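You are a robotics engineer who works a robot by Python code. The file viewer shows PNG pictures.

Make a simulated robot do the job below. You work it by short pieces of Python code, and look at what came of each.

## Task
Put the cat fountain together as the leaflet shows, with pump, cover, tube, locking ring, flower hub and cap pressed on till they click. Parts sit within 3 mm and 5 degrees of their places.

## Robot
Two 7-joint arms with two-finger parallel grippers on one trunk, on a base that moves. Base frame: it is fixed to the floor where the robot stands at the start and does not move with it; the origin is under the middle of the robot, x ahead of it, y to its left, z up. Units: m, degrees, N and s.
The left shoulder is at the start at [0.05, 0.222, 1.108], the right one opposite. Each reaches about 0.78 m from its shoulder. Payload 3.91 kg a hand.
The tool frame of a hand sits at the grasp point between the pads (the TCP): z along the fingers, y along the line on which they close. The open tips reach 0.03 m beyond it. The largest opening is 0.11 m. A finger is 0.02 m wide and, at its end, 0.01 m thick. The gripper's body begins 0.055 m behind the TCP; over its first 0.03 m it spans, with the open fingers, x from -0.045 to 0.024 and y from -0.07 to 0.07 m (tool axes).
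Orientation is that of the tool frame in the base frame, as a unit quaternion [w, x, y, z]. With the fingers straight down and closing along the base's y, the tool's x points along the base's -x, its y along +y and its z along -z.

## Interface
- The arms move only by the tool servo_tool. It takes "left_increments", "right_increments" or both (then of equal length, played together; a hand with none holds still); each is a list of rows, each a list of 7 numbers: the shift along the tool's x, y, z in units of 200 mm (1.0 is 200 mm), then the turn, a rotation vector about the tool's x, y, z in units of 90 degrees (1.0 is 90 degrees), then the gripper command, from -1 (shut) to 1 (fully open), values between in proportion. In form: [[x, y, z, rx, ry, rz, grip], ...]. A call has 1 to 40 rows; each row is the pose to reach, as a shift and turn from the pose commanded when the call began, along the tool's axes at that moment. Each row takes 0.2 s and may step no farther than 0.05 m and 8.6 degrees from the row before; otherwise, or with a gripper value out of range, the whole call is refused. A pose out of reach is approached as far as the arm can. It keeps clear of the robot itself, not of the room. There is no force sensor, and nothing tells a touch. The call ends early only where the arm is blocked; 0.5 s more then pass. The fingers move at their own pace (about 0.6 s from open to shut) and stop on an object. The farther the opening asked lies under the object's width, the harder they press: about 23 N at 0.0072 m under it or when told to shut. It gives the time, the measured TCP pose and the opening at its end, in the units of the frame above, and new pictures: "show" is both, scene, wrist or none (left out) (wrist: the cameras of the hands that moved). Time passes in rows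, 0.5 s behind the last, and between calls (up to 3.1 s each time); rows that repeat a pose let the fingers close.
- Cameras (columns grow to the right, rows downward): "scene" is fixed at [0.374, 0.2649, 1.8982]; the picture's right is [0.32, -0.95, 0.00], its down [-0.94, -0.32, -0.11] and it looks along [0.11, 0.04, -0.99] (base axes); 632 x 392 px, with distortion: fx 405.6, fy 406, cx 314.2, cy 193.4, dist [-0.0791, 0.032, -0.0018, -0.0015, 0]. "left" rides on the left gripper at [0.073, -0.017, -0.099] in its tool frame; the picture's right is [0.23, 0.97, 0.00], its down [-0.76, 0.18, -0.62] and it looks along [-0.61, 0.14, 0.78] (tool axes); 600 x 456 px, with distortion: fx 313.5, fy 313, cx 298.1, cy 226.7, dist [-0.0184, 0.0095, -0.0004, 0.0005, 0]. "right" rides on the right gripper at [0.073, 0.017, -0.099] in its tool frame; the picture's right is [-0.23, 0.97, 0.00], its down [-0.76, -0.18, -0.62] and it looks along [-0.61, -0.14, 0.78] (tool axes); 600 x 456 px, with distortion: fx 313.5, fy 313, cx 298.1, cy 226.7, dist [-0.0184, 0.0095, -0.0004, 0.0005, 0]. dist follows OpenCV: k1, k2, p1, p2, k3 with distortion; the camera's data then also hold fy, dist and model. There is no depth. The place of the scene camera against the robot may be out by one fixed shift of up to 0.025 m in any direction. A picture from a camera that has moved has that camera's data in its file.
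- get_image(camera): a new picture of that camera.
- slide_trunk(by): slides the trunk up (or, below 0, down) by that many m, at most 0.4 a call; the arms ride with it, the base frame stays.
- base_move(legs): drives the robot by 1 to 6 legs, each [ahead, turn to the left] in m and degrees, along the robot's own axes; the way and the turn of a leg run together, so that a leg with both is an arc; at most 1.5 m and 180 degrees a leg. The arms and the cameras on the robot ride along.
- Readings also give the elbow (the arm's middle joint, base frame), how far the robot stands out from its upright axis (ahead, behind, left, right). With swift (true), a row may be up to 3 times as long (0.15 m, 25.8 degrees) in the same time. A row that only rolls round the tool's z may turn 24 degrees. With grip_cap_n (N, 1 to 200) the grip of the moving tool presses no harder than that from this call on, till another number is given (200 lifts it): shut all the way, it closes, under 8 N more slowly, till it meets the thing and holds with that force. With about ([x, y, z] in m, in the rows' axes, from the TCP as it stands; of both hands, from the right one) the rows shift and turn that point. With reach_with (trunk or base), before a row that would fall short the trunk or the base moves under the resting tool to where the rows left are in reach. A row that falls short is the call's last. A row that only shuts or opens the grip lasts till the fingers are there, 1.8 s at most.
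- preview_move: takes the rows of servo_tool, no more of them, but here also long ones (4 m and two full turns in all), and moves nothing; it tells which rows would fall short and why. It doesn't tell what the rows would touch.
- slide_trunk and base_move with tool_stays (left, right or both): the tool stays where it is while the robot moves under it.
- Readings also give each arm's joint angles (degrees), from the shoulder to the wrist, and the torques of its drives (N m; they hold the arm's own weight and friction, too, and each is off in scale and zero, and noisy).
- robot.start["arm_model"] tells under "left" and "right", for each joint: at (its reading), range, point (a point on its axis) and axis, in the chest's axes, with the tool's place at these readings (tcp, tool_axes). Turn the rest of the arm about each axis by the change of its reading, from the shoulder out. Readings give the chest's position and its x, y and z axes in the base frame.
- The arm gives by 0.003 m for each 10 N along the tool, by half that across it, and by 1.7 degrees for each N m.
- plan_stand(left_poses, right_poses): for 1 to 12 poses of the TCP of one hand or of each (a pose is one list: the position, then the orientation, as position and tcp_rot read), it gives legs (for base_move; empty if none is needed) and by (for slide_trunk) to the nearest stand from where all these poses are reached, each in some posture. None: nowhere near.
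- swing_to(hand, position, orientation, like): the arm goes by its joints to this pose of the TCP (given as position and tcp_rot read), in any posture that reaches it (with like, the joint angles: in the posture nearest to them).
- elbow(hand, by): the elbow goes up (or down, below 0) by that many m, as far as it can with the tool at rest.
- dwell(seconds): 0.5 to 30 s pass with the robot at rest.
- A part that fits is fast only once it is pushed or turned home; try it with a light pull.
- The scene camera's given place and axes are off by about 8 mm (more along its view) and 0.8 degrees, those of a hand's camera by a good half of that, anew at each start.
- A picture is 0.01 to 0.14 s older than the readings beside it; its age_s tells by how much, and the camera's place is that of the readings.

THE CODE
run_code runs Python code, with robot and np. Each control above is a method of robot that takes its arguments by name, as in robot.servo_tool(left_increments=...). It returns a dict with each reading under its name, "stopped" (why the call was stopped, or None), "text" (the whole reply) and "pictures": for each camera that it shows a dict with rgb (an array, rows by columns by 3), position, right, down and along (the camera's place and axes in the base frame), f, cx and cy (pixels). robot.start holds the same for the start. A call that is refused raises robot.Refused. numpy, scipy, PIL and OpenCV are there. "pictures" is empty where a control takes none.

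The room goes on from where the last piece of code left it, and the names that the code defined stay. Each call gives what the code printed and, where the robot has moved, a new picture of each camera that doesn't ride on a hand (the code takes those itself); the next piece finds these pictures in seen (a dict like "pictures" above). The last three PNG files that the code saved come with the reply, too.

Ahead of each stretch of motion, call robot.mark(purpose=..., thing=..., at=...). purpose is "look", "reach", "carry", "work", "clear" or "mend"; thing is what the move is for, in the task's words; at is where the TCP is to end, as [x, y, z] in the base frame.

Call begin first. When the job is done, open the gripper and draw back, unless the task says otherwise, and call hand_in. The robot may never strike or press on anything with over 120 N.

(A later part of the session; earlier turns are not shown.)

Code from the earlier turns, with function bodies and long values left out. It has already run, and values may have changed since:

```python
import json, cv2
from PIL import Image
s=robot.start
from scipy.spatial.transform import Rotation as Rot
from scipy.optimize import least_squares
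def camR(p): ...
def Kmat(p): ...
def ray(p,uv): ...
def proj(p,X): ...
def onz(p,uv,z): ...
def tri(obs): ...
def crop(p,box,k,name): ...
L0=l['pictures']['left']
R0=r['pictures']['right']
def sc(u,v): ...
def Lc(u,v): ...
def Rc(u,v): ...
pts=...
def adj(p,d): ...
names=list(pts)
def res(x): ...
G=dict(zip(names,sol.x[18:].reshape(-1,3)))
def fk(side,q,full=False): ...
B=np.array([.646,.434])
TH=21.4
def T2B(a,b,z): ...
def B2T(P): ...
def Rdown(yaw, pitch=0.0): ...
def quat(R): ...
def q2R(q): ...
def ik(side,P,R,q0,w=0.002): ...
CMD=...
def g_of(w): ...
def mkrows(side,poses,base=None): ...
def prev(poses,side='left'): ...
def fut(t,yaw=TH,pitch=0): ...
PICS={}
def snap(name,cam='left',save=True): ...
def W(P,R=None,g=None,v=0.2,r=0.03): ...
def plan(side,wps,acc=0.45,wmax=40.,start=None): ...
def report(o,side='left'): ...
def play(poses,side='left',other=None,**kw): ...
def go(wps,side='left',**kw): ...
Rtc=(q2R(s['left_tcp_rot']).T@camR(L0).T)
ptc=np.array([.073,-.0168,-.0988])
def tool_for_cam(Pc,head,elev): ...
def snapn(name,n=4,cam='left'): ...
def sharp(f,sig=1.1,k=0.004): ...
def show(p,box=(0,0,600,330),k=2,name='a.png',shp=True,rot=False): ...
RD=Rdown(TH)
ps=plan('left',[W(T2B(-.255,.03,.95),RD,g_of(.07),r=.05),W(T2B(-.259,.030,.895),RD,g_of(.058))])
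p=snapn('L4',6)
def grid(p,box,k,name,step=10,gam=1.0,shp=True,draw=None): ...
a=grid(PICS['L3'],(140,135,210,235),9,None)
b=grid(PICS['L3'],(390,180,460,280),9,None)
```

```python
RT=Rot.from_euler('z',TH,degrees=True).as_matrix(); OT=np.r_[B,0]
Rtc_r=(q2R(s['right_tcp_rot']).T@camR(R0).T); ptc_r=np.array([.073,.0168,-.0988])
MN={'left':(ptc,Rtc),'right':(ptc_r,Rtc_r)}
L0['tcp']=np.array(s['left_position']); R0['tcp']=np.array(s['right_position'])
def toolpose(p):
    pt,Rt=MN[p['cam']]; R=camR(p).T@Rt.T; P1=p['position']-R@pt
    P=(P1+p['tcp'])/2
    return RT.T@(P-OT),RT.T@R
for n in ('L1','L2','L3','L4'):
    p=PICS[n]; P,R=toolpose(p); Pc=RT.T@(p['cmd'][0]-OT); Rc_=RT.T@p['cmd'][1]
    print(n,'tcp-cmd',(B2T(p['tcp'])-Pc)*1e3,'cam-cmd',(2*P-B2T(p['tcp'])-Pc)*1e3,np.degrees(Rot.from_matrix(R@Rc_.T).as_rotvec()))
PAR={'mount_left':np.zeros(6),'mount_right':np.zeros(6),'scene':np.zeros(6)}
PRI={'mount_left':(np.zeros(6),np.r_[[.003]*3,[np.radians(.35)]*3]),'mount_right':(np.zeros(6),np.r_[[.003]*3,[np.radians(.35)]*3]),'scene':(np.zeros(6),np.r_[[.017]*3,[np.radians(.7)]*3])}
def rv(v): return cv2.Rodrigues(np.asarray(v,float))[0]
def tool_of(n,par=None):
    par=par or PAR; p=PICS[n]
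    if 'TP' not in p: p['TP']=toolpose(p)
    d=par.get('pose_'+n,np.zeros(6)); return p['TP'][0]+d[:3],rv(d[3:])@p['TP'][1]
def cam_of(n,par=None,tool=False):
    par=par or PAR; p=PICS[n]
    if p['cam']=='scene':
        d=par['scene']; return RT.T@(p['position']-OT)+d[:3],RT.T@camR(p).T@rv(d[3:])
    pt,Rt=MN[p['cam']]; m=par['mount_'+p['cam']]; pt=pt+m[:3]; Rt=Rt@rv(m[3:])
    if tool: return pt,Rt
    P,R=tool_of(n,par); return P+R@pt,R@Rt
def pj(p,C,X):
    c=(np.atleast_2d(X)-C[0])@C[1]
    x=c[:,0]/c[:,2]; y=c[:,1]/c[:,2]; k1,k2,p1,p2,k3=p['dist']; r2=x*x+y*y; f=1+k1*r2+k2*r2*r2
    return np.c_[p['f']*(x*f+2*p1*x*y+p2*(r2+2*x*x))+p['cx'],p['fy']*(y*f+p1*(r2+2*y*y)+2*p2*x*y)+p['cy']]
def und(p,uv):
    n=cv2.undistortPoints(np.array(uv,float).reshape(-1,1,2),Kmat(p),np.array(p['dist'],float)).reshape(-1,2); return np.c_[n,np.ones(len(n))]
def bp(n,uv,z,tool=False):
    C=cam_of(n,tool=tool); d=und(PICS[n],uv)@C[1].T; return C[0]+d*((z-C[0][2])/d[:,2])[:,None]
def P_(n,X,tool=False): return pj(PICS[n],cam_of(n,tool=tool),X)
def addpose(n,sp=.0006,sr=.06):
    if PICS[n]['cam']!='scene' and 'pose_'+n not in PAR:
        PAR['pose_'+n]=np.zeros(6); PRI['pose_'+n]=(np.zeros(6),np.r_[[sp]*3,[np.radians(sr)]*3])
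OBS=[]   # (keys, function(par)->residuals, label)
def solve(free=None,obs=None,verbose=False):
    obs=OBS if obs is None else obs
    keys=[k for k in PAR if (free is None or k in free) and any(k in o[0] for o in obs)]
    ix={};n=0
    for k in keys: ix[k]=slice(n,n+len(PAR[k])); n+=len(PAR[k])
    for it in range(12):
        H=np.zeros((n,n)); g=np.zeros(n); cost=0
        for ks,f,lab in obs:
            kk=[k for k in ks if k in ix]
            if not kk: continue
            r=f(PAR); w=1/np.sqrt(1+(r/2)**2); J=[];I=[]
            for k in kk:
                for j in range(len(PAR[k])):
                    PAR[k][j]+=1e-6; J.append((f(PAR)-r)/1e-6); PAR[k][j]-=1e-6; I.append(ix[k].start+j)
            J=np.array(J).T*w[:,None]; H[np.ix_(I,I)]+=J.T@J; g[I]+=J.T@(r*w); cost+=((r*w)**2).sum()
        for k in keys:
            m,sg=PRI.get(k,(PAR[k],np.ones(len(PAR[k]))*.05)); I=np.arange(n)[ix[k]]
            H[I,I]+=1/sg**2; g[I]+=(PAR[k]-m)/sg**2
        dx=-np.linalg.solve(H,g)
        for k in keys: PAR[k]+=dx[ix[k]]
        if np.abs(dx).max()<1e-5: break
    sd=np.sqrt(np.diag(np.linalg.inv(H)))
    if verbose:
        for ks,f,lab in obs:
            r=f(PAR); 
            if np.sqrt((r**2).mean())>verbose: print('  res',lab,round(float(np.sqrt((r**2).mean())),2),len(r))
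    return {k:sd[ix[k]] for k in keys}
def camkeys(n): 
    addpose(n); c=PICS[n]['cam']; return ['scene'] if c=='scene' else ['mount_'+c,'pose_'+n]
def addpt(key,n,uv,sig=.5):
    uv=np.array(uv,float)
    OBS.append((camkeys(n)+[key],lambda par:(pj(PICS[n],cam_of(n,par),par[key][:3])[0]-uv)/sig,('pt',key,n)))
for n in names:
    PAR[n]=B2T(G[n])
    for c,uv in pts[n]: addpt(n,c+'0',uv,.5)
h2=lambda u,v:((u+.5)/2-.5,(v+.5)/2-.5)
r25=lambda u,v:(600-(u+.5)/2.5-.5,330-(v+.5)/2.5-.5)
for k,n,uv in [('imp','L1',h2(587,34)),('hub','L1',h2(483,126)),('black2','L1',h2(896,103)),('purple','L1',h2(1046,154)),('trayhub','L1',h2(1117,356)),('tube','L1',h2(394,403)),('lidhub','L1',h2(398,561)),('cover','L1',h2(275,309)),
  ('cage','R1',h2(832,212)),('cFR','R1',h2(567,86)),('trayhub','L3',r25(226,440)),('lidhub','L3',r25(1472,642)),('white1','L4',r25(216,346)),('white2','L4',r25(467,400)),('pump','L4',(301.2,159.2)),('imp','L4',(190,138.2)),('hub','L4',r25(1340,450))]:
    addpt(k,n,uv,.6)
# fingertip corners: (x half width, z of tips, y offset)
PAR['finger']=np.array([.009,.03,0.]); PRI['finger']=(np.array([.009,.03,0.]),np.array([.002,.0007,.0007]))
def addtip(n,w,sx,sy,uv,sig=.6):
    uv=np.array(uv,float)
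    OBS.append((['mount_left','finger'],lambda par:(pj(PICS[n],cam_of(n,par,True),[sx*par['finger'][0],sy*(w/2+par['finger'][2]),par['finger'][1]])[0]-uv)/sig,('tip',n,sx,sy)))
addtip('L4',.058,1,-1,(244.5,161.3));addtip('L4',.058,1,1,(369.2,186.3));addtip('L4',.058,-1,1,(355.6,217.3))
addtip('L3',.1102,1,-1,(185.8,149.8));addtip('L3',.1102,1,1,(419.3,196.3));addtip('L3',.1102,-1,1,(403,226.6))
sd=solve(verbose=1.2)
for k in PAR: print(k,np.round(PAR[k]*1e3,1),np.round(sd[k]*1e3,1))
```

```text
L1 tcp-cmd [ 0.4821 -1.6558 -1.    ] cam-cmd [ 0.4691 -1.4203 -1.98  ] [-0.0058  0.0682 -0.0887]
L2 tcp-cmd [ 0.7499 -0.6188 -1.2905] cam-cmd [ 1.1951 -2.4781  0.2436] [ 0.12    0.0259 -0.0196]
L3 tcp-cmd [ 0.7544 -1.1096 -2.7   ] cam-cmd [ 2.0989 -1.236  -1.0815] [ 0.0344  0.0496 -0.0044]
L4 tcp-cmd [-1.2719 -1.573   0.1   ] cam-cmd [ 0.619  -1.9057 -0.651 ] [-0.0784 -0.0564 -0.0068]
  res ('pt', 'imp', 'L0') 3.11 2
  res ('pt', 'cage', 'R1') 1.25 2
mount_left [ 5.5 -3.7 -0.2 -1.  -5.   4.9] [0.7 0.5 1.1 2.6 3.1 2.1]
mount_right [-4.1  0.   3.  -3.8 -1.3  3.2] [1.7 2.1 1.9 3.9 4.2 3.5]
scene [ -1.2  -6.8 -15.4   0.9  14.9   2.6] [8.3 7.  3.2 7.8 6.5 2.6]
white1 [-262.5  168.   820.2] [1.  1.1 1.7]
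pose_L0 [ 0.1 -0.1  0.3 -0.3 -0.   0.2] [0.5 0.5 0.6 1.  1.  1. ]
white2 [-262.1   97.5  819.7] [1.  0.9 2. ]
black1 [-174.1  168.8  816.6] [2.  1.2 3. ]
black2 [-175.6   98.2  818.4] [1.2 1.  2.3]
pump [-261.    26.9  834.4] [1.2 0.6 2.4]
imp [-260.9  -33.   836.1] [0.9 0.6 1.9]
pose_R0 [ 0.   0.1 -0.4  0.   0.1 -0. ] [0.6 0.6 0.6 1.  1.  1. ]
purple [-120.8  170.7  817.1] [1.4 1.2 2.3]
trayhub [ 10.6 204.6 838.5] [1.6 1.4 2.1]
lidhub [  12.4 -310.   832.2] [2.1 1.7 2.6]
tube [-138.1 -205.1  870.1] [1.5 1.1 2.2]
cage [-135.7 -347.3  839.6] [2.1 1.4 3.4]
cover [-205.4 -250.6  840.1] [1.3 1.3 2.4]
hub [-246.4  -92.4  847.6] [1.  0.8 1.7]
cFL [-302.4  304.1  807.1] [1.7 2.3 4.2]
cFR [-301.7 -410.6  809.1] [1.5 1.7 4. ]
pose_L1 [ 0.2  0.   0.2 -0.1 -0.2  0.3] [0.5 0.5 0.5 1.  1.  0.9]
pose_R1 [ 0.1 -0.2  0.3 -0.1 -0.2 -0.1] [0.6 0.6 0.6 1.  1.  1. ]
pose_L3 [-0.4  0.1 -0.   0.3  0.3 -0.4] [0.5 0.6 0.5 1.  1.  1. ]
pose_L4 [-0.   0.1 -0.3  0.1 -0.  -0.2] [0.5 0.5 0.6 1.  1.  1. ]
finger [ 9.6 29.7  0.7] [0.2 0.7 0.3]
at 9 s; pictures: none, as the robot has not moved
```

```python
from scipy.ndimage import map_coordinates, gaussian_filter1d
def img_of(n):
    p=PICS[n]
    if 'lin' not in p: p['lin']=(p['f32'] if 'f32' in p else p['rgb'].astype(np.float32))
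    return p['lin']
def circ(c,ang): 
    a=np.radians(ang); return np.c_[c[0]+c[3]*np.cos(a),c[1]+c[3]*np.sin(a),np.full(len(a),c[2])]
def gripmask(n,uv):
    # True where the gripper hides the scene
    p=PICS[n]
    if p['cam']=='scene': return np.zeros(len(uv),bool)
    if 'gm' not in p:
        m=np.zeros((456,600),np.uint8); C=cam_of(n,tool=True); w=p.get('w',.11)/2
        for sy in (-1,1):
            for z0,z1,t0,t1 in ((.0305,.012,.0105,.013),(.014,-.05,.019,.026)):
                X=[[x,sy*(w+y),z] for x in (-.0108,.0108) for z,t in ((z0,t0),(z1,t1)) for y in (0,t)]
                cv2.fillConvexPoly(m,cv2.convexHull(np.round(pj(p,C,X)).astype(np.int32)),1)
        poly=np.array([[0,262],[75,268],[600,335],[600,456],[0,456]]) if p['cam']=='left' else np.array([[600,252],[525,262],[0,340],[0,456],[600,456]])
        cv2.fillPoly(m,[poly.astype(np.int32)],1); p['gm']=cv2.dilate(m,np.ones((7,7),np.uint8))
    u=np.clip(np.round(uv[:,0]).astype(int),0,599); v=np.clip(np.round(uv[:,1]).astype(int),0,455)
    return p['gm'][v,u]>0
def edges(n,c,arcs=((0,360),),win=3.,thr=3.,pol=0,tool=False,mask=True,step=None):
    p=PICS[n]; C=cam_of(n,tool=tool); im=img_of(n)
    pr=np.linalg.norm(np.diff(pj(p,C,circ(c,np.arange(0,361,10.))),axis=0),axis=1).sum()
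    st=step or max(360/(pr/2.5),3.)
    ang=np.concatenate([np.arange(a,b,st) for a,b in arcs])
    uv=pj(p,C,circ(c,ang)); t=pj(p,C,circ(c,ang+.5))-pj(p,C,circ(c,ang-.5)); t/=np.linalg.norm(t,axis=1,keepdims=True)
    nr=np.c_[t[:,1],-t[:,0]]; out=pj(p,C,circ(np.r_[c[:3],c[3]*1.02],ang))-uv; nr*=np.sign((nr*out).sum(1))[:,None]
    ok=(uv[:,0]>3)&(uv[:,1]>3)&(uv[:,0]<im.shape[1]-4)&(uv[:,1]<im.shape[0]-4)
    if mask: ok&=~gripmask(n,uv)
    ss=np.arange(-win-1,win+1.01,.25); E=[]
    for u,nn,tt in zip(uv[ok],nr[ok],t[ok]):
        pf=0
        for o_ in (-1,0,1):
            q=u+ss[:,None]*nn+o_*tt; pf=pf+np.stack([map_coordinates(im[...,ch],[q[:,1],q[:,0]],order=1,mode='nearest') for ch in range(3)],1)/3
        d=gaussian_filter1d(pf,2.,axis=0,order=1,mode='nearest')*4; gm=np.linalg.norm(d,axis=1)/np.sqrt(3)
        if pol: gm=gm*(np.sign(d.sum(1))==pol)
        k=4+np.argmax(gm[4:-4])
        if gm[k]<thr or gm[k]<gm[k-1] or gm[k]<gm[k+1]: continue
        den=gm[k-1]-2*gm[k]+gm[k+1]; dk=.5*(gm[k-1]-gm[k+1])/den if den<0 else 0
        E.append(u+(ss[k]+dk*.25)*nn)
    return np.array(E).reshape(-1,2)
def cres(p,C,c,N,E):
    d=N@C[1].T; X=C[0]+d*((c[2]-C[0][2])/d[:,2])[:,None]; ang=np.degrees(np.arctan2(X[:,1]-c[1],X[:,0]-c[0]))
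    uv=pj(p,C,circ(c,ang)); t=pj(p,C,circ(c,ang+.5))-uv; t/=np.linalg.norm(t,axis=1,keepdims=True)
    return (E-uv)[:,0]*t[:,1]-(E-uv)[:,1]*t[:,0]
# a circle = axis key (a,b) + profile key (z,r)
def getc(ax,pr,par=None): par=par or PAR; return np.r_[par[ax][:2],par[pr]]
EDG={}
def addcirc(ax,pr,n,sig=.3,**kw):
    global OBS
    ks=camkeys(n)+[ax,pr]; lab=('c',ax,pr,n)
    OBS[:]=[o for o in OBS if o[2]!=lab]
    E=edges(n,getc(ax,pr),**kw); EDG[lab]=E
    if len(E)<5: return E
    N=und(PICS[n],E); sg=sig*max(1,np.sqrt(len(E)/12))
    OBS.append((ks,lambda par:cres(PICS[n],cam_of(n,par),getc(ax,pr,par),N,E)/sg,lab)); return E
def overlay(n,circs,box=(0,0,600,330),k=3,name='a.png',gam=.85,step=0):
    dr=[(P_(n,circ(c,np.arange(0,360,6.))),(255,0,0)) for c in circs]
    dr+=[(E,(0,255,0)) for lab,E in EDG.items() if lab[3]==n]
    return grid(PICS[n],box,k,name,step=step,gam=gam,draw=dr)
def newc(ax,xy=None,**prs):
    if xy is not None: PAR[ax]=np.array(xy,float)[:2].copy()
    for k,v in prs.items(): PAR[k]=np.array(v,float)
def rad(n,uvs,z):
    X=bp(n,uvs,z)[:,:2]; A=np.c_[2*X,np.ones(len(X))]; so=np.linalg.lstsq(A,(X**2).sum(1),rcond=None)[0]; return np.r_[so[:2],z,np.sqrt(so[2]+so[0]**2+so[1]**2)]
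rim3=[r25(372,560),r25(680,279),r25(986,530),r25(680,801)]; rim1=[h2(621,490),h2(830,340),h2(973,450),h2(770,595)]
for z in (.885,.89,.895,.90): print(rad('L3',rim3,z),rad('L1',rim1,z))
for z in (.81,.815,.82): print(rad('L3',[r25(617,583),r25(688,517),r25(757,580),r25(688,645)],z),rad('L1',[h2(725,420),h2(767,385),h2(807,417),h2(765,451)],z))
print(rad('L3',[r25(632,583),r25(688,530),r25(742,580),r25(688,632)],.815))
print('pump',rad('L4',[(288.3,159),(301,147.5),(314.3,159),(301,171)],.8344),rad('L4',[(269,157),(302,127.5),(333,152),(301,187)],.8344),rad('L4',[(263.3,152),(301,116.7),(339.7,152)],.829))
print('w2',rad('L4',[r25(374,415),r25(490,319),r25(560,380),r25(450,481)],.8197))
print('blk2',rad('L1',[h2(853,110),h2(905,57),h2(940,90),h2(885,150)],.8184))
print('purple',rad('L1',[h2(1004,165),h2(1058,116),h2(1087,145),h2(1030,192)],.8171),rad('L1',[h2(1024,158),h2(1053,133),h2(1068,148),h2(1038,174)],.8171))
print('tray',rad('L3',[r25(179,455),r25(240,409),r25(272,428),r25(210,473)],.8385),rad('L3',[r25(198,448),r25(235,423),r25(252,434),r25(217,458)],.8385))
print('lid',rad('L3',[r25(1441,632),r25(1460,617),r25(1495,669)],.832),rad('L1',[h2(380,558),h2(398,545),h2(420,565),h2(400,577)],.832))
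print('hub',rad('L4',[r25(1162,450),r25(1250,370),r25(1441,530),r25(1345,618)],.833))
for z in (.83,.835,.84): print('blue',rad('L3',[r25(1021,480),r25(1161,515),r25(1110,560)],z),rad('L1',[h2(539,550),h2(577,521),h2(615,550),h2(577,576)],z))
```

```text
[ 0.0005 -0.0026  0.885   0.1065] [-0.001  -0.0033  0.885   0.1039]
[-0.0032 -0.0034  0.89    0.1043] [-0.0059 -0.0036  0.89    0.1021]
[-0.007  -0.0042  0.895   0.102 ] [-0.0108 -0.0039  0.895   0.1003]
[-0.0107 -0.005   0.9     0.0997] [-0.0158 -0.0041  0.9     0.0985]
[-0.0003 -0.0025  0.81    0.0292] [ 0.0001 -0.0038  0.81    0.029 ]
[-0.0031 -0.0031  0.815   0.0287] [-0.0039 -0.0041  0.815   0.0286]
[-0.006  -0.0037  0.82    0.0282] [-0.0078 -0.0043  0.82    0.0282]
[-0.0038 -0.0031  0.815   0.0227]
pump [-0.2606  0.027   0.8344  0.0072] [-0.2609  0.0269  0.8344  0.0179] [-0.261   0.0271  0.829   0.0216]
w2 [-0.2607  0.0978  0.8197  0.0226]
blk2 [-0.1743  0.0985  0.8184  0.021 ]
purple [-0.1204  0.1701  0.8171  0.0195] [-0.1211  0.1704  0.8171  0.0104]
tray [0.0106 0.2042 0.8385 0.0176] [0.0102 0.2045 0.8385 0.0099]
lid [ 0.0131 -0.3103  0.832   0.0103] [ 0.013  -0.3098  0.832   0.0178]
hub [-0.2472 -0.0914  0.833   0.0276]
blue [ 0.0561 -0.1735  0.83    0.0303] [ 0.0549 -0.172   0.83    0.0312]
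blue [ 0.0521 -0.1712  0.835   0.0297] [ 0.05   -0.1698  0.835   0.0307]
blue [ 0.0481 -0.1689  0.84    0.0292] [ 0.045  -0.1676  0.84    0.0303]
at 9 s; pictures: none, as the robot has not moved
```

```python
newc('A_bowl',(-.002,-.0033),bowl_ro=(.887,.1045),seat_o=(.813,.0288),seat_i=(.813,.0228))
newc('A_pump',(-.2608,.027),pump_h=(.8344,.0072),pump_t=(.8344,.0179),pump_s=(.829,.0215),pump_b=(.807,.0215))
newc('A_w1',PAR['white1']); newc('A_w2',(-.2612,.0976),white_t=(.8197,.0226))
newc('A_b1',PAR['black1']); newc('A_b2',(-.1745,.0985),black_t=(.8184,.021))
newc('A_ring',(-.1207,.1703),ring_o=(.8171,.0195),ring_i=(.8171,.0104))
newc('A_tray',(.0104,.2044),tray_ho=(.8385,.0176),tray_hi=(.8385,.0099))
newc('A_lid',(.0128,-.310),lid_ho=(.832,.0178),lid_hi=(.832,.0101))
newc('A_hub',(-.2468,-.092),hub_t=(.833,.0278))
newc('A_blue',(.053,-.172),blue_o=(.833,.0303),blue_i=(.833,.0225))
newc('A_cage',PAR['cage'],cage_o=(.8396,.0365),cage_i=(.8396,.0315))
FAR=((-75,75),)
SPEC=[('A_bowl','bowl_ro','L3',dict(arcs=((-100,100),))),('A_bowl','bowl_ro','L1',dict(arcs=((-65,110),))),('A_bowl','seat_o','L3',dict(pol=-1,win=2)),('A_bowl','seat_o','L1',dict(pol=-1,win=2)),
('A_bowl','seat_i','L3',dict(pol=1,win=1.5)),
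('A_pump','pump_h','L4',{}),('A_pump','pump_h','L0',dict(win=2)),('A_pump','pump_t','L4',dict(arcs=((-35,35),))),('A_pump','pump_s','L4',dict(arcs=((60,300),),thr=1.5)),('A_pump','pump_b','L4',dict(arcs=((130,230),))),
('A_w1','white_t','L4',dict(pol=-1)),('A_w2','white_t','L4',dict(pol=-1)),('A_w1','white_t','L0',dict(pol=-1)),('A_w2','white_t','L0',dict(pol=-1)),
('A_b1','black_t','L4',dict(arcs=((-40,110),))),('A_b2','black_t','L4',dict(arcs=((-60,70),))),('A_b2','black_t','L1',dict(arcs=((-30,150),))),('A_b1','black_t','L1',dict(arcs=((-20,150),))),('A_b1','black_t','L0',dict(arcs=FAR)),('A_b2','black_t','L0',dict(arcs=FAR)),
('A_ring','ring_o','L1',dict(arcs=((-25,145),),win=2)),('A_ring','ring_i','L1',dict(pol=1,win=2)),('A_ring','ring_o','L0',dict(arcs=FAR,win=2)),('A_ring','ring_i','L0',dict(pol=1,win=2)),('A_ring','ring_o','L3',dict(arcs=((-10,100),),win=3)),('A_ring','ring_i','L3',dict(pol=1,win=3)),
('A_tray','tray_hi','L3',dict(pol=1,win=2)),('A_tray','tray_hi','L1',dict(pol=1,win=2)),('A_tray','tray_ho','L3',dict(pol=-1,win=2)),('A_tray','tray_ho','L1',dict(pol=-1,win=2)),
('A_lid','lid_hi','L3',dict(pol=1,win=2)),('A_lid','lid_hi','L1',dict(pol=1,win=2)),('A_lid','lid_hi','R0',dict(pol=1,win=2)),
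('A_hub','hub_t','L4',dict(arcs=((-140,30),))),('A_hub','hub_t','L1',dict(arcs=((-110,70),))),('A_hub','hub_t','R0',dict(arcs=((-10,140),))),
('A_blue','blue_o','L3',dict(arcs=((-110,50),))),('A_blue','blue_i','L3',dict(pol=1,win=2)),('A_blue','blue_o','L1',dict(arcs=((-90,60),),win=2)),('A_blue','blue_i','L1',dict(pol=1,win=2)),
('A_cage','cage_o','R1',dict(arcs=((-70,110),),win=2,pol=-1)),('A_cage','cage_o','R0',dict(arcs=((-70,90),),win=2,pol=-1)),
]
for it in range(2):
    for ax,pr,n,kw in SPEC: addcirc(ax,pr,n,**kw)
    sd=solve(verbose=1.0 if it else 0)
for k in PAR:
    if k not in names: print(k,np.round(PAR[k]*1e3,1),np.round(sd.get(k,np.zeros(1))*1e3,1))
def allc(n=None): return [getc(a,b) for a,b in {(l[1],l[2]) for l in EDG if n is None or l[3]==n}]
overlay('L4',allc('L4'),k=2.5,name='a.png');overlay('L3',allc('L3'),k=2.5,name='b.png');overlay('L1',allc('L1'),k=2.5,name='c.png');
```

```text
res ('pt', 'white2', 'L0') 1.06 2
  res ('pt', 'imp', 'L0') 2.53 2
  res ('pt', 'tube', 'R0') 1.38 2
  res ('pt', 'hub', 'L1') 1.04 2
  res ('pt', 'black2', 'L1') 1.13 2
  res ('pt', 'cage', 'R1') 2.42 2
  res ('c', 'A_bowl', 'bowl_ro', 'L1') 4.2 29
  res ('c', 'A_pump', 'pump_h', 'L0') 1.77 13
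  res ('c', 'A_w1', 'white_t', 'L0') 1.15 42
  res ('c', 'A_b1', 'black_t', 'L1') 1.01 24
  res ('c', 'A_b1', 'black_t', 'L0') 4.06 14
  res ('c', 'A_ring', 'ring_i', 'L0') 1.47 15
mount_left [ 5.7 -3.5 -0.7 -0.8 -6.3  3.7] [0.6 0.3 1.  1.7 1.9 1.5]
mount_right [-3.8 -0.5  3.5 -6.5  0.6  1.9] [1.5 2.  1.7 3.1 3.9 3.1]
scene [ -0.3  -7.2 -15.5  -0.   14.9   1.4] [8.2 6.8 2.9 7.8 6.2 2.5]
pose_L0 [ 0.3 -0.1  0.2 -0.7 -0.   0.2] [0.5 0.5 0.5 1.  0.9 0.9]
pose_R0 [ 0.2  0.1 -0.3  0.1 -0.2  0.1] [0.5 0.6 0.6 1.  1.  1. ]
pose_L1 [ 0.5  0.4  0.5  0.3 -0.9  0.2] [0.4 0.4 0.4 0.9 0.9 0.8]
pose_R1 [-0.1 -0.2  0.1 -0.2  0.  -0.1] [0.5 0.6 0.6 1.  1.  1. ]
pose_L3 [-0.6 -0.2  0.1  0.4  0.4 -0.1] [0.5 0.5 0.4 0.9 1.  0.9]
pose_L4 [-0.3  0.  -0.7 -0.4  0.4 -0.3] [0.4 0.4 0.4 1.  1.  0.9]
finger [ 9.6 29.6  0.8] [0.2 0.7 0.3]
A_bowl [-7.4 -4.1] [1.3 0.6]
bowl_ro [895.  102.5] [1.5 0.4]
seat_o [822.1  27.5] [1.7 0.1]
seat_i [821.9  22.4] [1.7 0.1]
A_pump [-262.    26.6] [0.8 0.4]
pump_h [836.5   7. ] [1.5 0.1]
pump_t [829.8  22. ] [1.9 0.7]
pump_s [830.6  21.6] [1.5 0.1]
pump_b [812.1  21.7] [1.7 0.2]
A_w1 [-262.   167.3] [0.7 0.6]
A_w2 [-261.5   97. ] [0.7 0.5]
white_t [821.1  22.4] [1.3 0.1]
A_b1 [-176.2  167.5] [0.8 0.6]
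A_b2 [-176.2   97.3] [0.8 0.5]
black_t [821.1  21.9] [1.3 0.1]
A_ring [-121.4  170.1] [0.9 0.6]
ring_o [819.   18.4] [1.4 0.1]
ring_i [817.8  10.4] [1.4 0.1]
A_tray [  8.5 202.8] [1.2 1. ]
tray_ho [840.7  17.1] [1.5 0.1]
tray_hi [841.    9.7] [1.5 0.1]
A_lid [  11.4 -309.1] [1.7 1.3]
lid_ho [832.   17.8] [0.]
lid_hi [834.1   9.8] [1.9 0.1]
A_hub [-246.5  -92.7] [0.8 0.5]
hub_t [831.3  28.2] [1.4 0.1]
A_blue [  52.9 -172. ] [2.1 1.1]
blue_o [835.7  29.3] [2.4 0.4]
blue_i [835.3  22.4] [2.3 0.2]
A_cage [-137.7 -346.2] [1.9 1.1]
cage_o [848.5  34.7] [2.6 0.3]
cage_i [839.6  31.5] [0.]
at 9 s; pictures: a.png, b.png, c.png
```

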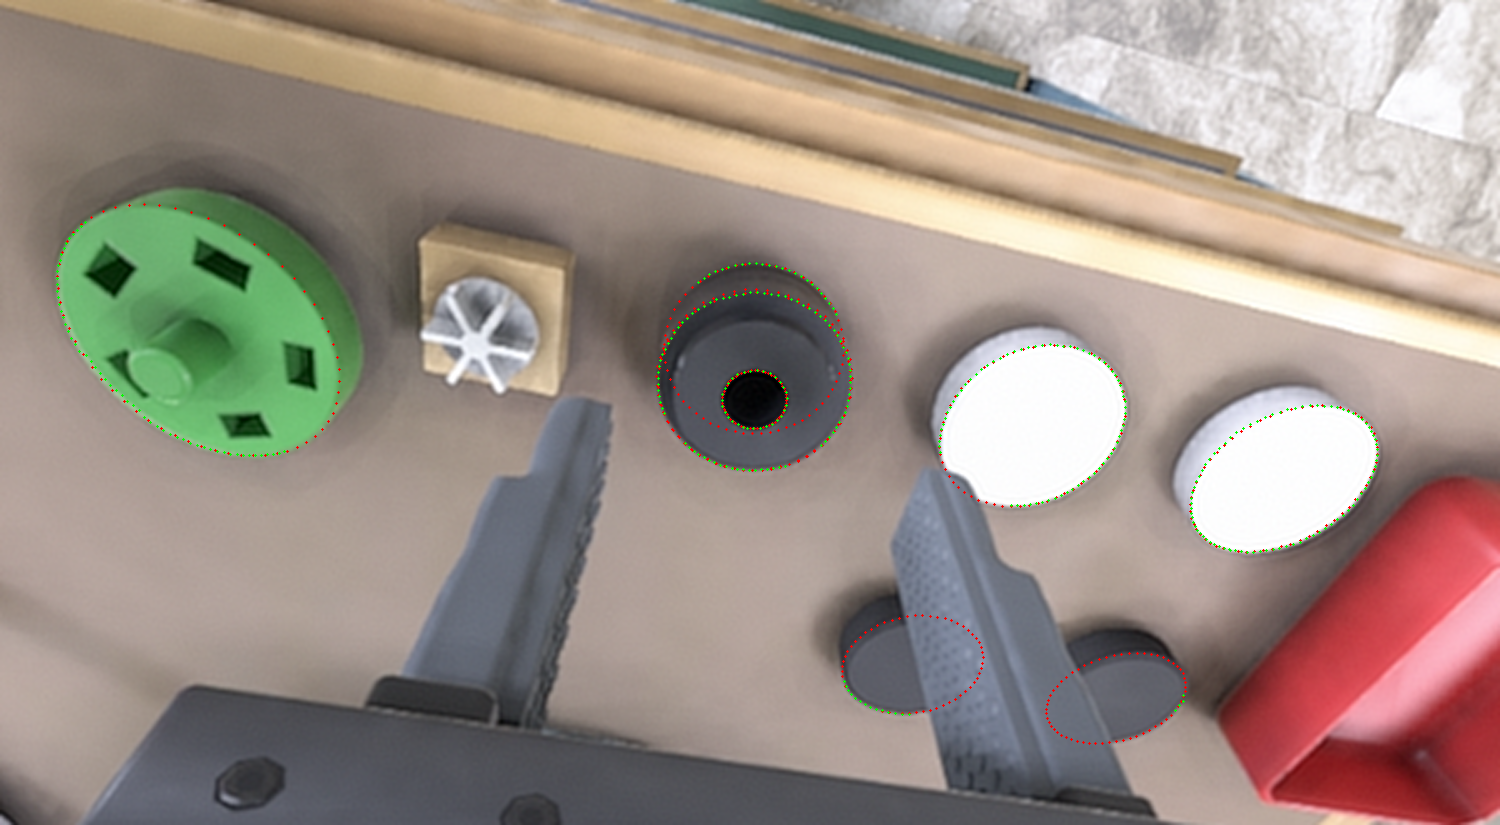

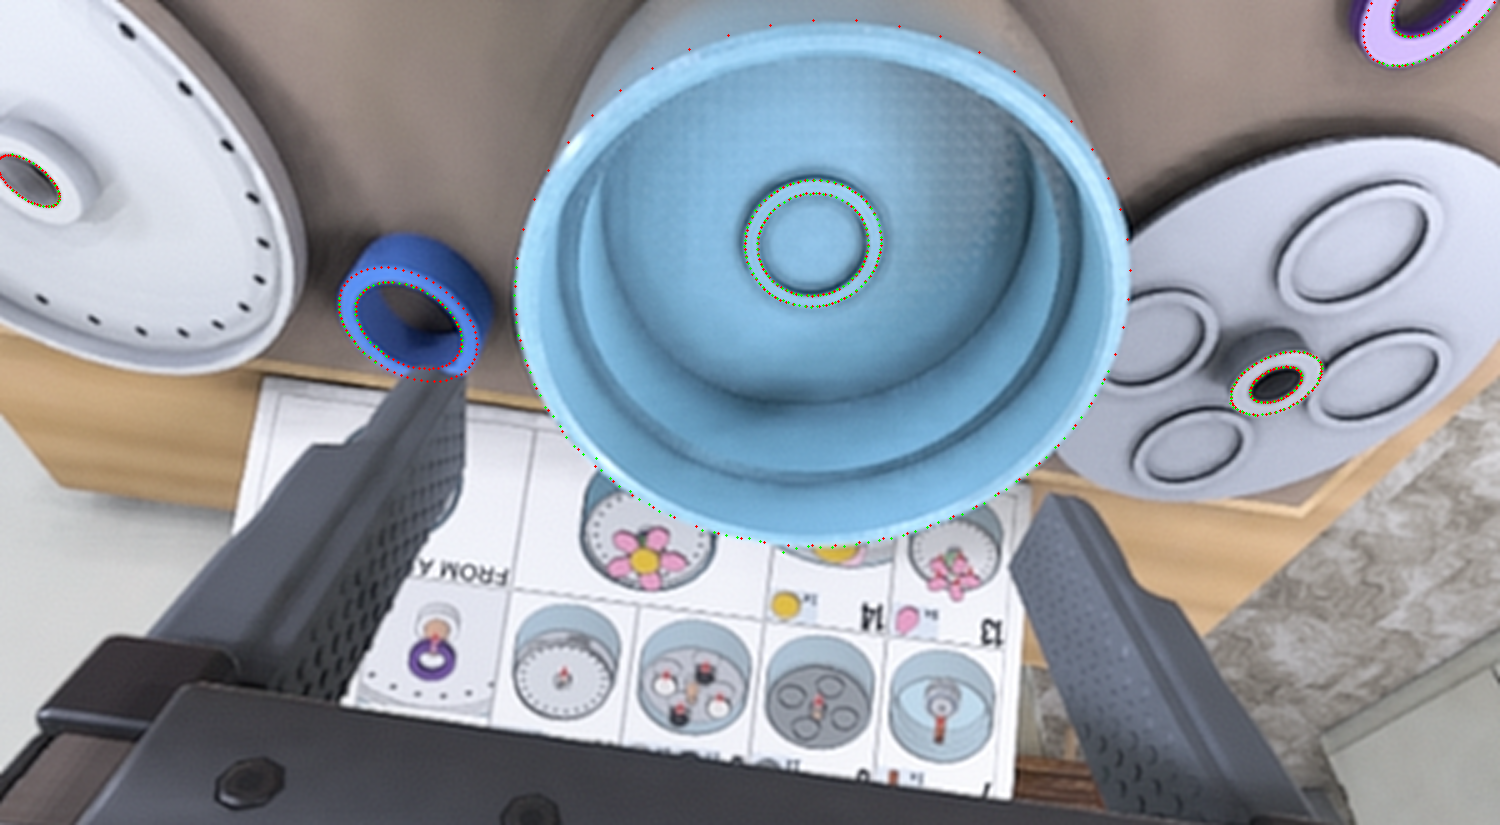

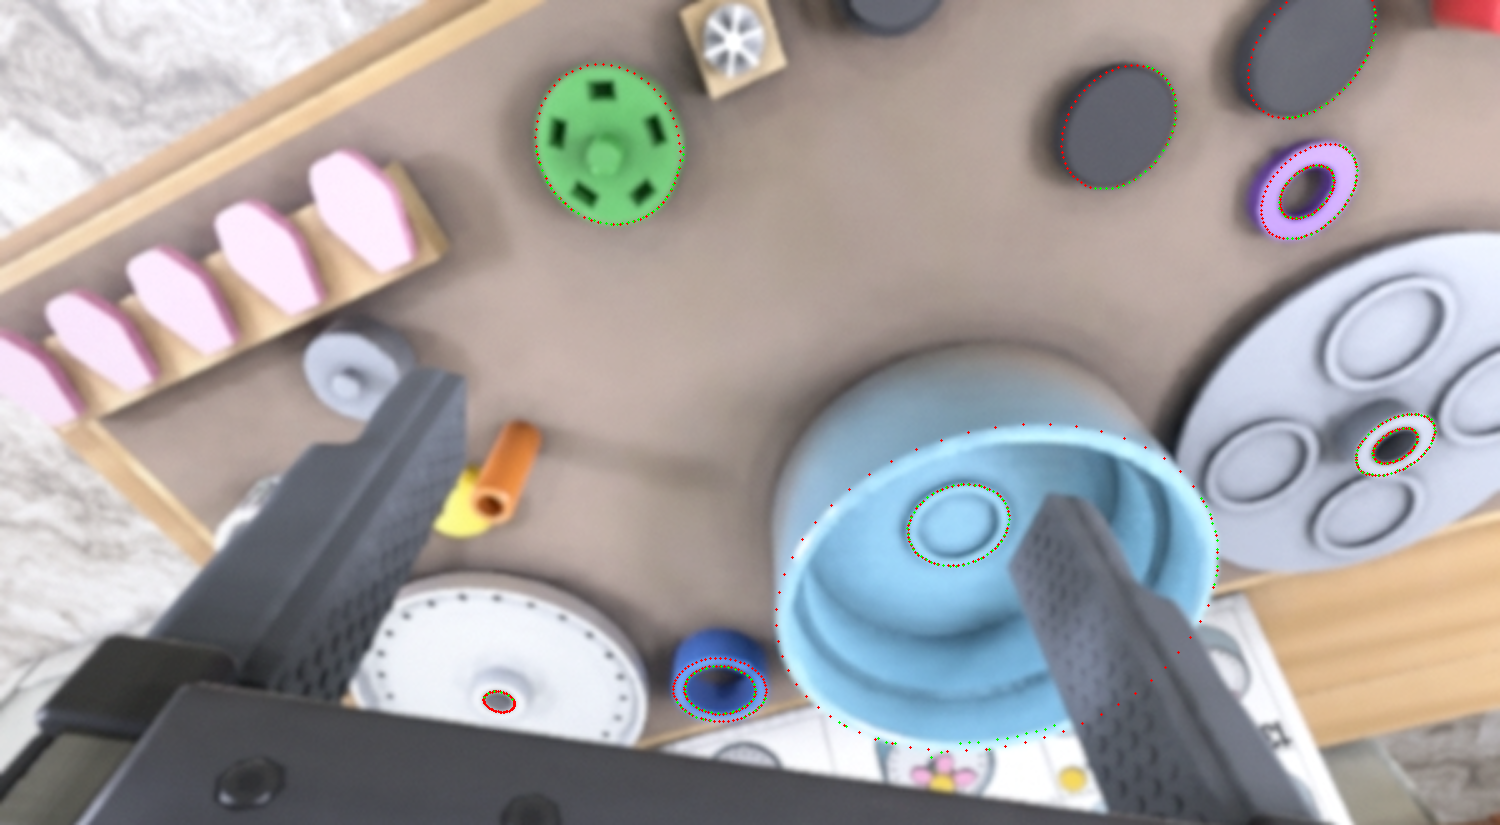

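```python
def drop(f):
    OBS[:]=[o for o in OBS if not f(o[2])]
    for l in [l for l in EDG if f(l)]: del EDG[l]
drop(lambda l: l in [('pt','imp','L0'),('pt','cage','R1'),('c','A_b1','black_t','L0'),('c','A_bowl','bowl_ro','L1'),('c','A_pump','pump_t','L4')] or (l[0]=='pt' and l[1] in('white1','white2','black1','black2','purple','cage','pump','trayhub','lidhub') and l[2]!='S0' and False))
solve()
off=np.array([.0006,-.0015,-.0010]); CMD['left'][0]=CMD['left'][0]+RT@off
def cmdT(): return B2T(CMD['left'][0])
print(cmdT(),PAR['A_pump'],PAR['pump_b'],PAR['pump_s'])
a_,b_=PAR['A_pump']
o=go([W(T2B(a_,b_,.8505),RD,v=.08)])
p=snapn('L5',4); addpose('L5')
overlay('L5',[getc('A_pump',k) for k in ('pump_h','pump_s','pump_b')]+[getc('A_w2','white_t'),getc('A_w1','white_t'),getc('A_hub','hub_t')],k=2.5);
```

```text
[-0.2584  0.0285  0.894 ] [-0.2619  0.0266] [0.8115 0.0218] [0.8302 0.0217]
t 10.1 stopped None | T [-0.2621  0.027   0.8505] err mm [-0.3  0.3  0. ] deg [-0.09 -0.13  0.03] w 0.058
   q [37.9, 123.5, -76.0, 139.5, 83.2, -49.3, 56.5] tq [0.4, 7.32, 4.25, 0.41, 0.11, -0.07, -0.03] elbow [-0.4   0.2   1.23] chest z 1.1091
["left joints allow a turn about the tool's z of: [230.0, -110.0]"]
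at 10 s; pictures: scene, a.png
```

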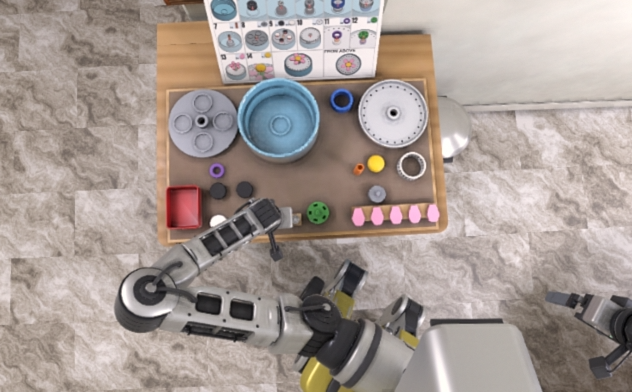

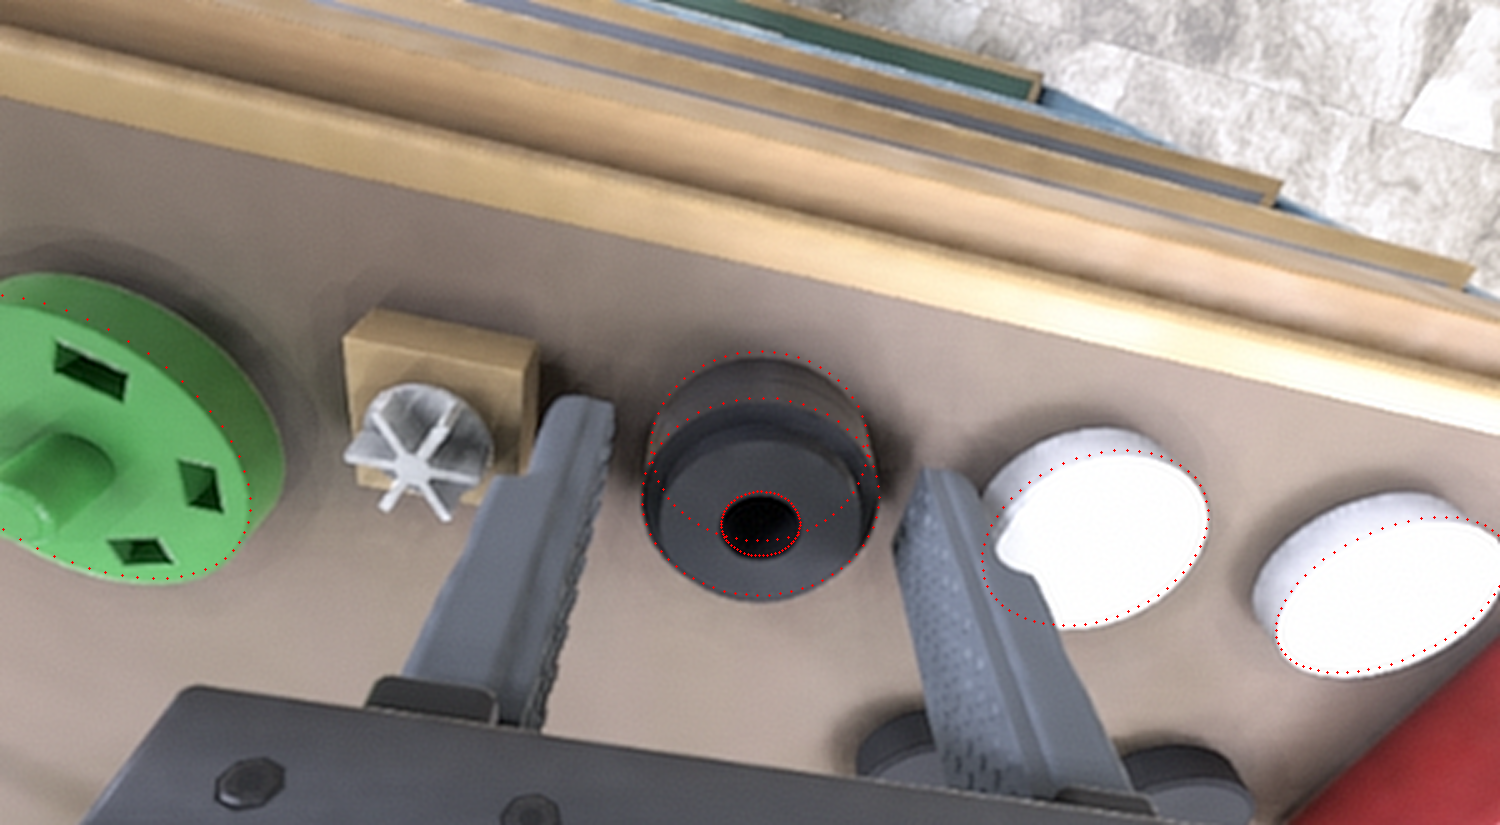

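```python
for n in ('L1','L2','L3','L4'): PICS[n]['cmd'][0]=PICS[n]['cmd'][0]+RT@off
PAR['cmdoff']=np.zeros(6); PRI['cmdoff']=(np.zeros(6),np.r_[[.001]*3,[np.radians(.1)]*3])
def addcmd(n,sp=.0005,sr=.08):
    addpose(n); p=PICS[n]; Pc=RT.T@(p['cmd'][0]-OT); Rc_=RT.T@p['cmd'][1]
    def f(par):
        P,R=tool_of(n,par); return np.r_[(P-Pc-par['cmdoff'][:3])/sp,(cv2.Rodrigues(R@Rc_.T)[0].ravel()-par['cmdoff'][3:])/np.radians(sr)]
    OBS.append((['pose_'+n,'cmdoff'],f,('cmd',n)))
for n in ('L1','L2','L3','L4','L5'): addcmd(n)
def fit(spec,its=2,free=None,verbose=1.0):
    for it in range(its):
        for ax,pr,n,kw in spec: addcirc(ax,pr,n,**kw)
        sd=solve(free=free)
    for o_ in OBS:
        if o_[2][0]=='c' and any(o_[2][1:]==sp[:3] for sp in spec):
            r=o_[1](PAR); print('   ',o_[2][1:],len(r),round(float(np.sqrt((r**2).mean())),2),end=';')
    print(); return sd
def pp(sd,*ks):
    for k in ks: print(k,np.round(PAR[k]*1e3,1),np.round(sd.get(k,np.zeros(1))*1e3,1))
PAR['pump_t']=np.array([.8362,.0178])
sd=fit([('A_pump','pump_h','L5',{}),('A_pump','pump_t','L5',dict(arcs=((-45,45),))),('A_pump','pump_b','L5',dict(arcs=((125,235),))),('A_w2','white_t','L5',dict(pol=-1,win=4)),('A_w1','white_t','L5',dict(pol=-1,win=4)),('A_hub','hub_t','L5',dict(arcs=((-40,25),)))])
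pp(sd,'mount_left','cmdoff','pose_L4','pose_L5','A_pump','pump_h','pump_t','pump_s','pump_b','white_t','A_bowl','seat_o','seat_i','bowl_ro','finger')
print('tool',tool_of('L5')[0])
```

```text
('A_pump', 'pump_h', 'L5') 37 0.31;    ('A_pump', 'pump_t', 'L5') 25 0.49;    ('A_pump', 'pump_b', 'L5') 31 1.1;    ('A_w2', 'white_t', 'L5') 60 0.38;    ('A_w1', 'white_t', 'L5') 76 1.05;    ('A_hub', 'hub_t', 'L5') 22 1.57;
mount_left [ 6.2 -3.1 -1.3 -0.3 -9.3  4. ] [0.5 0.3 1.  1.3 1.7 1.3]
cmdoff [-0.   0.  -0.1  0.1 -0.1 -0.3] [0.3 0.3 0.3 0.7 0.7 0.7]
pose_L4 [ 0.  -0.1 -0.6  0.8  0.5  0.3] [0.3 0.3 0.3 0.7 0.8 0.7]
pose_L5 [-0.5 -0.2 -0.1 -1.5  1.2 -0.8] [0.3 0.3 0.3 0.8 0.9 0.7]
A_pump [-262.    26.4] [0.7 0.3]
pump_h [836.7   7.1] [1.2 0. ]
pump_t [834.7  19.1] [1.3 0.4]
pump_s [830.8  21.7] [1.3 0.1]
pump_b [812.4  21.9] [1.3 0.2]
white_t [821.8  22.4] [1.1 0.1]
A_bowl [-8.7 -4.7] [1.2 0.5]
seat_o [823.8  27.4] [1.7 0.1]
seat_i [823.7  22.3] [1.8 0.1]
bowl_ro [897.  101.7] [1.5 0.5]
finger [ 9.7 29.7  1. ] [0.2 0.7 0.3]
tool [-0.2622  0.0266  0.8501]
at 10 s; pictures: none, as the robot has not moved
```

```python
def grip(g,**kw): return play([(CMD['left'][0],CMD['left'][1],g)],**kw)
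o=grip(-1.)
p=snapn('L6',3)
assert 0.036<o['left_width']<0.046
ab,bb=PAR['A_bowl']; a_,b_,_=cmdT()
robot.mark(purpose='carry',thing='pump',at=list(map(float,T2B(ab,bb,.855))))
ps=plan('left',[W(T2B(a_,b_,.90),r=.035),W(T2B(-.16,.015,.965),r=.05),W(T2B(ab,bb,.965),r=.05),W(T2B(ab,bb,.897))])
print(len(ps),np.array([B2T(q[0]) for q in ps]).round(3).tolist()); pv=prev(ps); print(pv)
if pv.startswith('every'):
    o=play(ps); p=snapn('L7',4); addcmd('L7')
    overlay('L7',[getc('A_bowl',k) for k in ('seat_o','seat_i','bowl_ro')],k=2.5)
```

```text
t 11.0 stopped None | T [-0.262   0.027   0.8506] err mm [-0.2  0.3  0.1] deg [-0.09 -0.13  0.03] w 0.043
   q [37.9, 123.5, -76.0, 139.5, 83.2, -49.3, 56.5] tq [0.53, 7.63, 3.8, 0.41, 0.01, 0.02, -0.1] elbow [-0.4   0.2   1.23] chest z 1.1091
["left joints allow a turn about the tool's z of: [230.0, -110.0]"]
13 [[-0.262, 0.027, 0.858], [-0.26, 0.026, 0.881], [-0.247, 0.025, 0.906], [-0.224, 0.022, 0.924], [-0.194, 0.019, 0.943], [-0.163, 0.015, 0.957], [-0.13, 0.011, 0.964], [-0.094, 0.006, 0.965], [-0.058, 0.002, 0.965], [-0.026, -0.002, 0.956], [-0.01, -0.005, 0.928], [-0.009, -0.005, 0.905], [-0.009, -0.005, 0.897]]
every row is in reach
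t 14.0 stopped None | T [-0.0087 -0.0046  0.8948] err mm [-0.   0.1 -2.2] deg [-0.09 -0.13  0.03] w 0.043
   q [32.7, 73.9, -21.7, 81.8, 74.7, -99.5, 32.5] tq [7.59, 10.68, 6.44, 1.97, 0.05, 0.03, -0.06] elbow [-0.26  0.13  1.04] chest z 1.1087
["left joints allow a turn about the tool's z of: [200.0, -140.0]"]
at 14 s; pictures: scene, a.png
```

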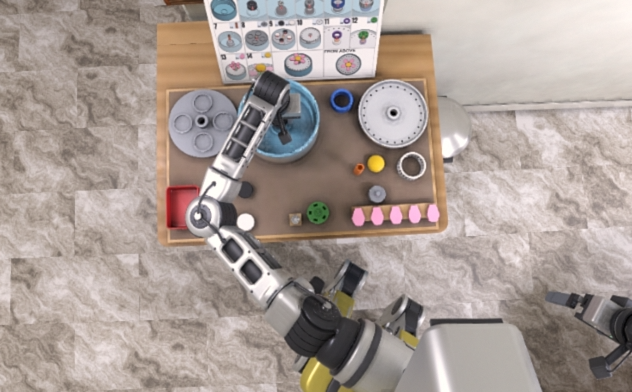

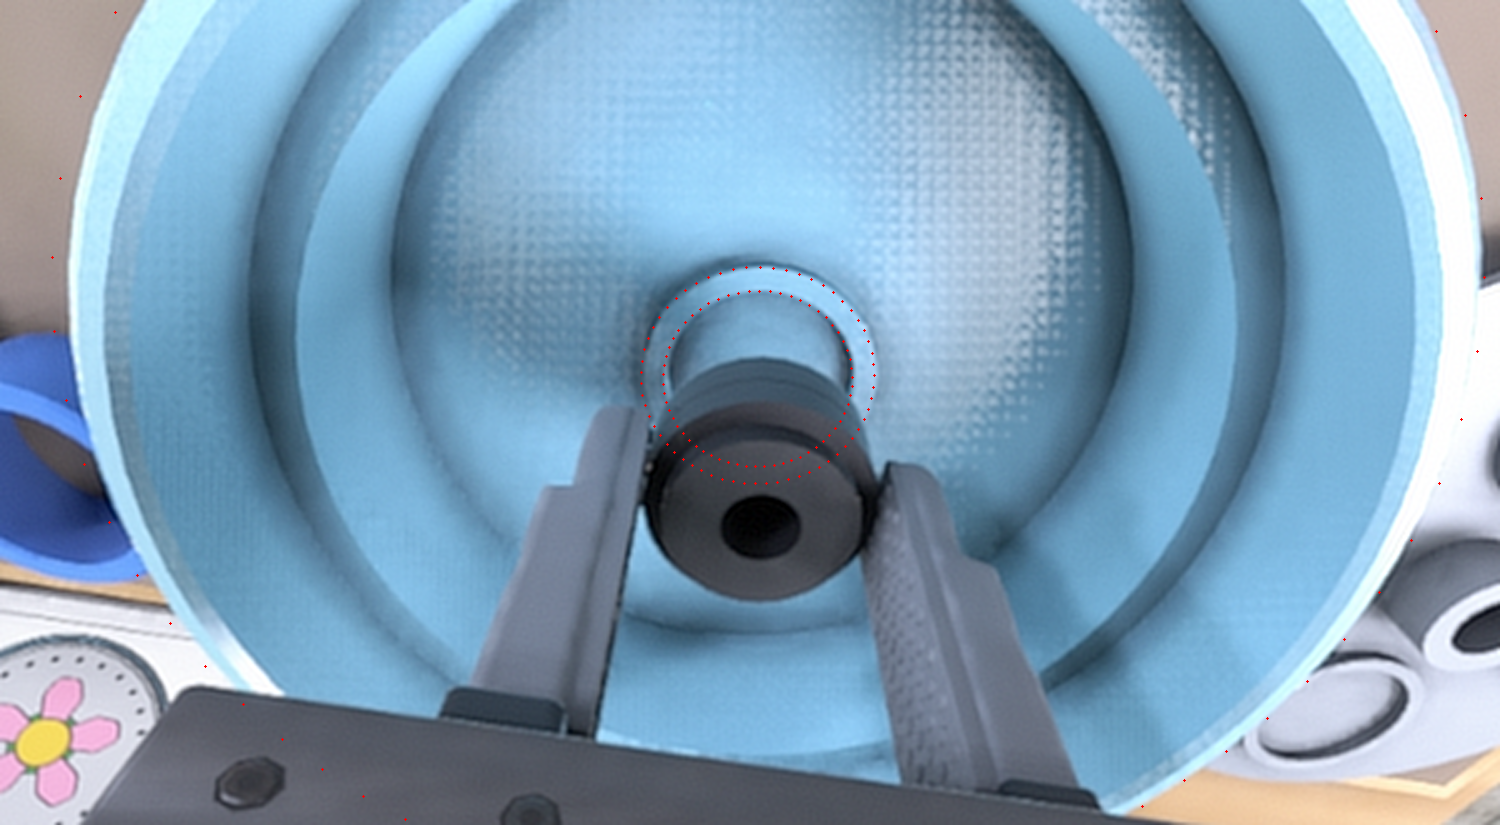

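```python
e25=lambda u,v:((u+.5)/2.5-.5,(v+.5)/2.5-.5)
for z in (.89,.893,.896): print(rad('L7',[e25(69,290),e25(119,5),e25(200,640),e25(1482,270),e25(1330,635),e25(1420,10)],z),rad('L3',rim3,z))
for z in (.855,.86,.865): print('ledge',rad('L7',[e25(296,330),e25(400,80),e25(1237,300),e25(1150,80),e25(1140,590)],z))
drop(lambda l:l[0]=='c' and l[2]=='bowl_ro')
PAR['bowl_ro']=rad('L7',[e25(69,290),e25(119,5),e25(200,640),e25(1482,270),e25(1330,635),e25(1420,10)],.894)[2:]
sd=fit([('A_bowl','seat_o','L7',dict(arcs=((95,265),),pol=-1,win=2.5)),('A_bowl','seat_i','L7',dict(arcs=((100,255),),pol=1,win=2.5)),('A_bowl','bowl_ro','L7',dict(arcs=((50,150),(215,310)),win=5,pol=-1)),('A_bowl','bowl_ro','L3',dict(arcs=((40,100),(-100,-45)),win=4,pol=-1))],its=3)
pp(sd,'mount_left','cmdoff','pose_L7','A_bowl','seat_o','seat_i','bowl_ro','A_pump','pump_h','pump_b','white_t')
print('tool',tool_of('L7')[0],cmdT())
def inhand(n,specs,c0,its=3,fixz=False):
    # specs: (height above the part's datum, radius, edge options); gives the datum in level axes about the TCP
    p=PICS[n]; c=np.array(c0,float); P,R=tool_of(n); C=cam_of(n)
    for it in range(its):
        Es=[edges(n,np.r_[P[:2]+c[:2],P[2]+c[2]+h,r_],mask=False,**kw) for h,r_,kw in specs]
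        def f(x): return np.concatenate([cres(p,C,np.r_[P[:2]+x[:2],P[2]+x[2]+h,r_],und(p,E),E)/.3/max(1,np.sqrt(len(E)/12)) for (h,r_,kw),E in zip(specs,Es) if len(E)>2]+[[(x[2]-c0[2])/(1e-5 if fixz else .0007)]])
        so=least_squares(f,c,loss='soft_l1',x_scale=.001); c=so.x
    for i,E in enumerate(Es): EDG[('h','hand',i,n)]=E
    print('in hand mm',np.round(c*1e3,2),'rms',round(float(np.sqrt((so.fun**2).mean())),2),[len(E) for E in Es])
    return c
zb=PAR['pump_b'][0]
sp=[(PAR['pump_h'][0]-zb,PAR['pump_h'][1],{}),(0,PAR['pump_b'][1],dict(arcs=((125,235),)))]
addcmd('L6')
for n in ('L5','L6','L7'): c=inhand(n,sp,[0,0,zb-tool_of('L5')[0][2]],fixz=True)
overlay('L7',[getc('A_bowl',k) for k in ('seat_o','seat_i','bowl_ro')],k=2.5);
```

```text
[-0.0063 -0.0038  0.89    0.1063] [-0.0035 -0.0042  0.89    0.1047]
[-0.0086 -0.0044  0.893   0.1033] [-0.0058 -0.0046  0.893   0.1034]
[-0.011  -0.0049  0.896   0.1002] [-0.008  -0.0051  0.896   0.102 ]
ledge [-0.0016 -0.0018  0.855   0.0931]
ledge [-0.0047 -0.0026  0.86    0.0898]
ledge [-0.0078 -0.0034  0.865   0.0864]
    ('A_bowl', 'seat_o', 'L7') 54 0.67;    ('A_bowl', 'seat_i', 'L7') 40 0.47;    ('A_bowl', 'bowl_ro', 'L7') 44 1.62;    ('A_bowl', 'bowl_ro', 'L3') 39 1.6;
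mount_left [ 6.1 -3.3 -1.3  0.2 -8.4  3.6] [0.5 0.2 0.9 1.2 1.2 1.2]
cmdoff [-0.   0.1 -0.4 -0.3 -0.2 -0. ] [0.3 0.3 0.3 0.7 0.7 0.7]
pose_L7 [ 0.  -0.5  0.9  0.5  0.5 -0.5] [0.4 0.3 0.4 0.8 0.9 0.9]
A_bowl [-8.4 -4.3] [0.7 0.4]
seat_o [823.   27.5] [1.1 0.1]
seat_i [822.8  22.3] [1.2 0.1]
bowl_ro [896.8 101.6] [1.  0.3]
A_pump [-262.    26.5] [0.6 0.3]
pump_h [836.5   7.1] [1.1 0. ]
pump_b [812.3  21.9] [1.2 0.2]
white_t [821.6  22.4] [1.  0.1]
tool [-0.0087 -0.0048  0.8957] [-0.0087 -0.0047  0.897 ]
in hand mm [  0.2   -0.21 -37.65] rms 0.77 [37, 31]
in hand mm [ -0.03  -0.08 -37.65] rms 0.83 [37, 31]
in hand mm [  0.17  -0.09 -37.65] rms 1.05 [37, 31]
at 14 s; pictures: a.png
```

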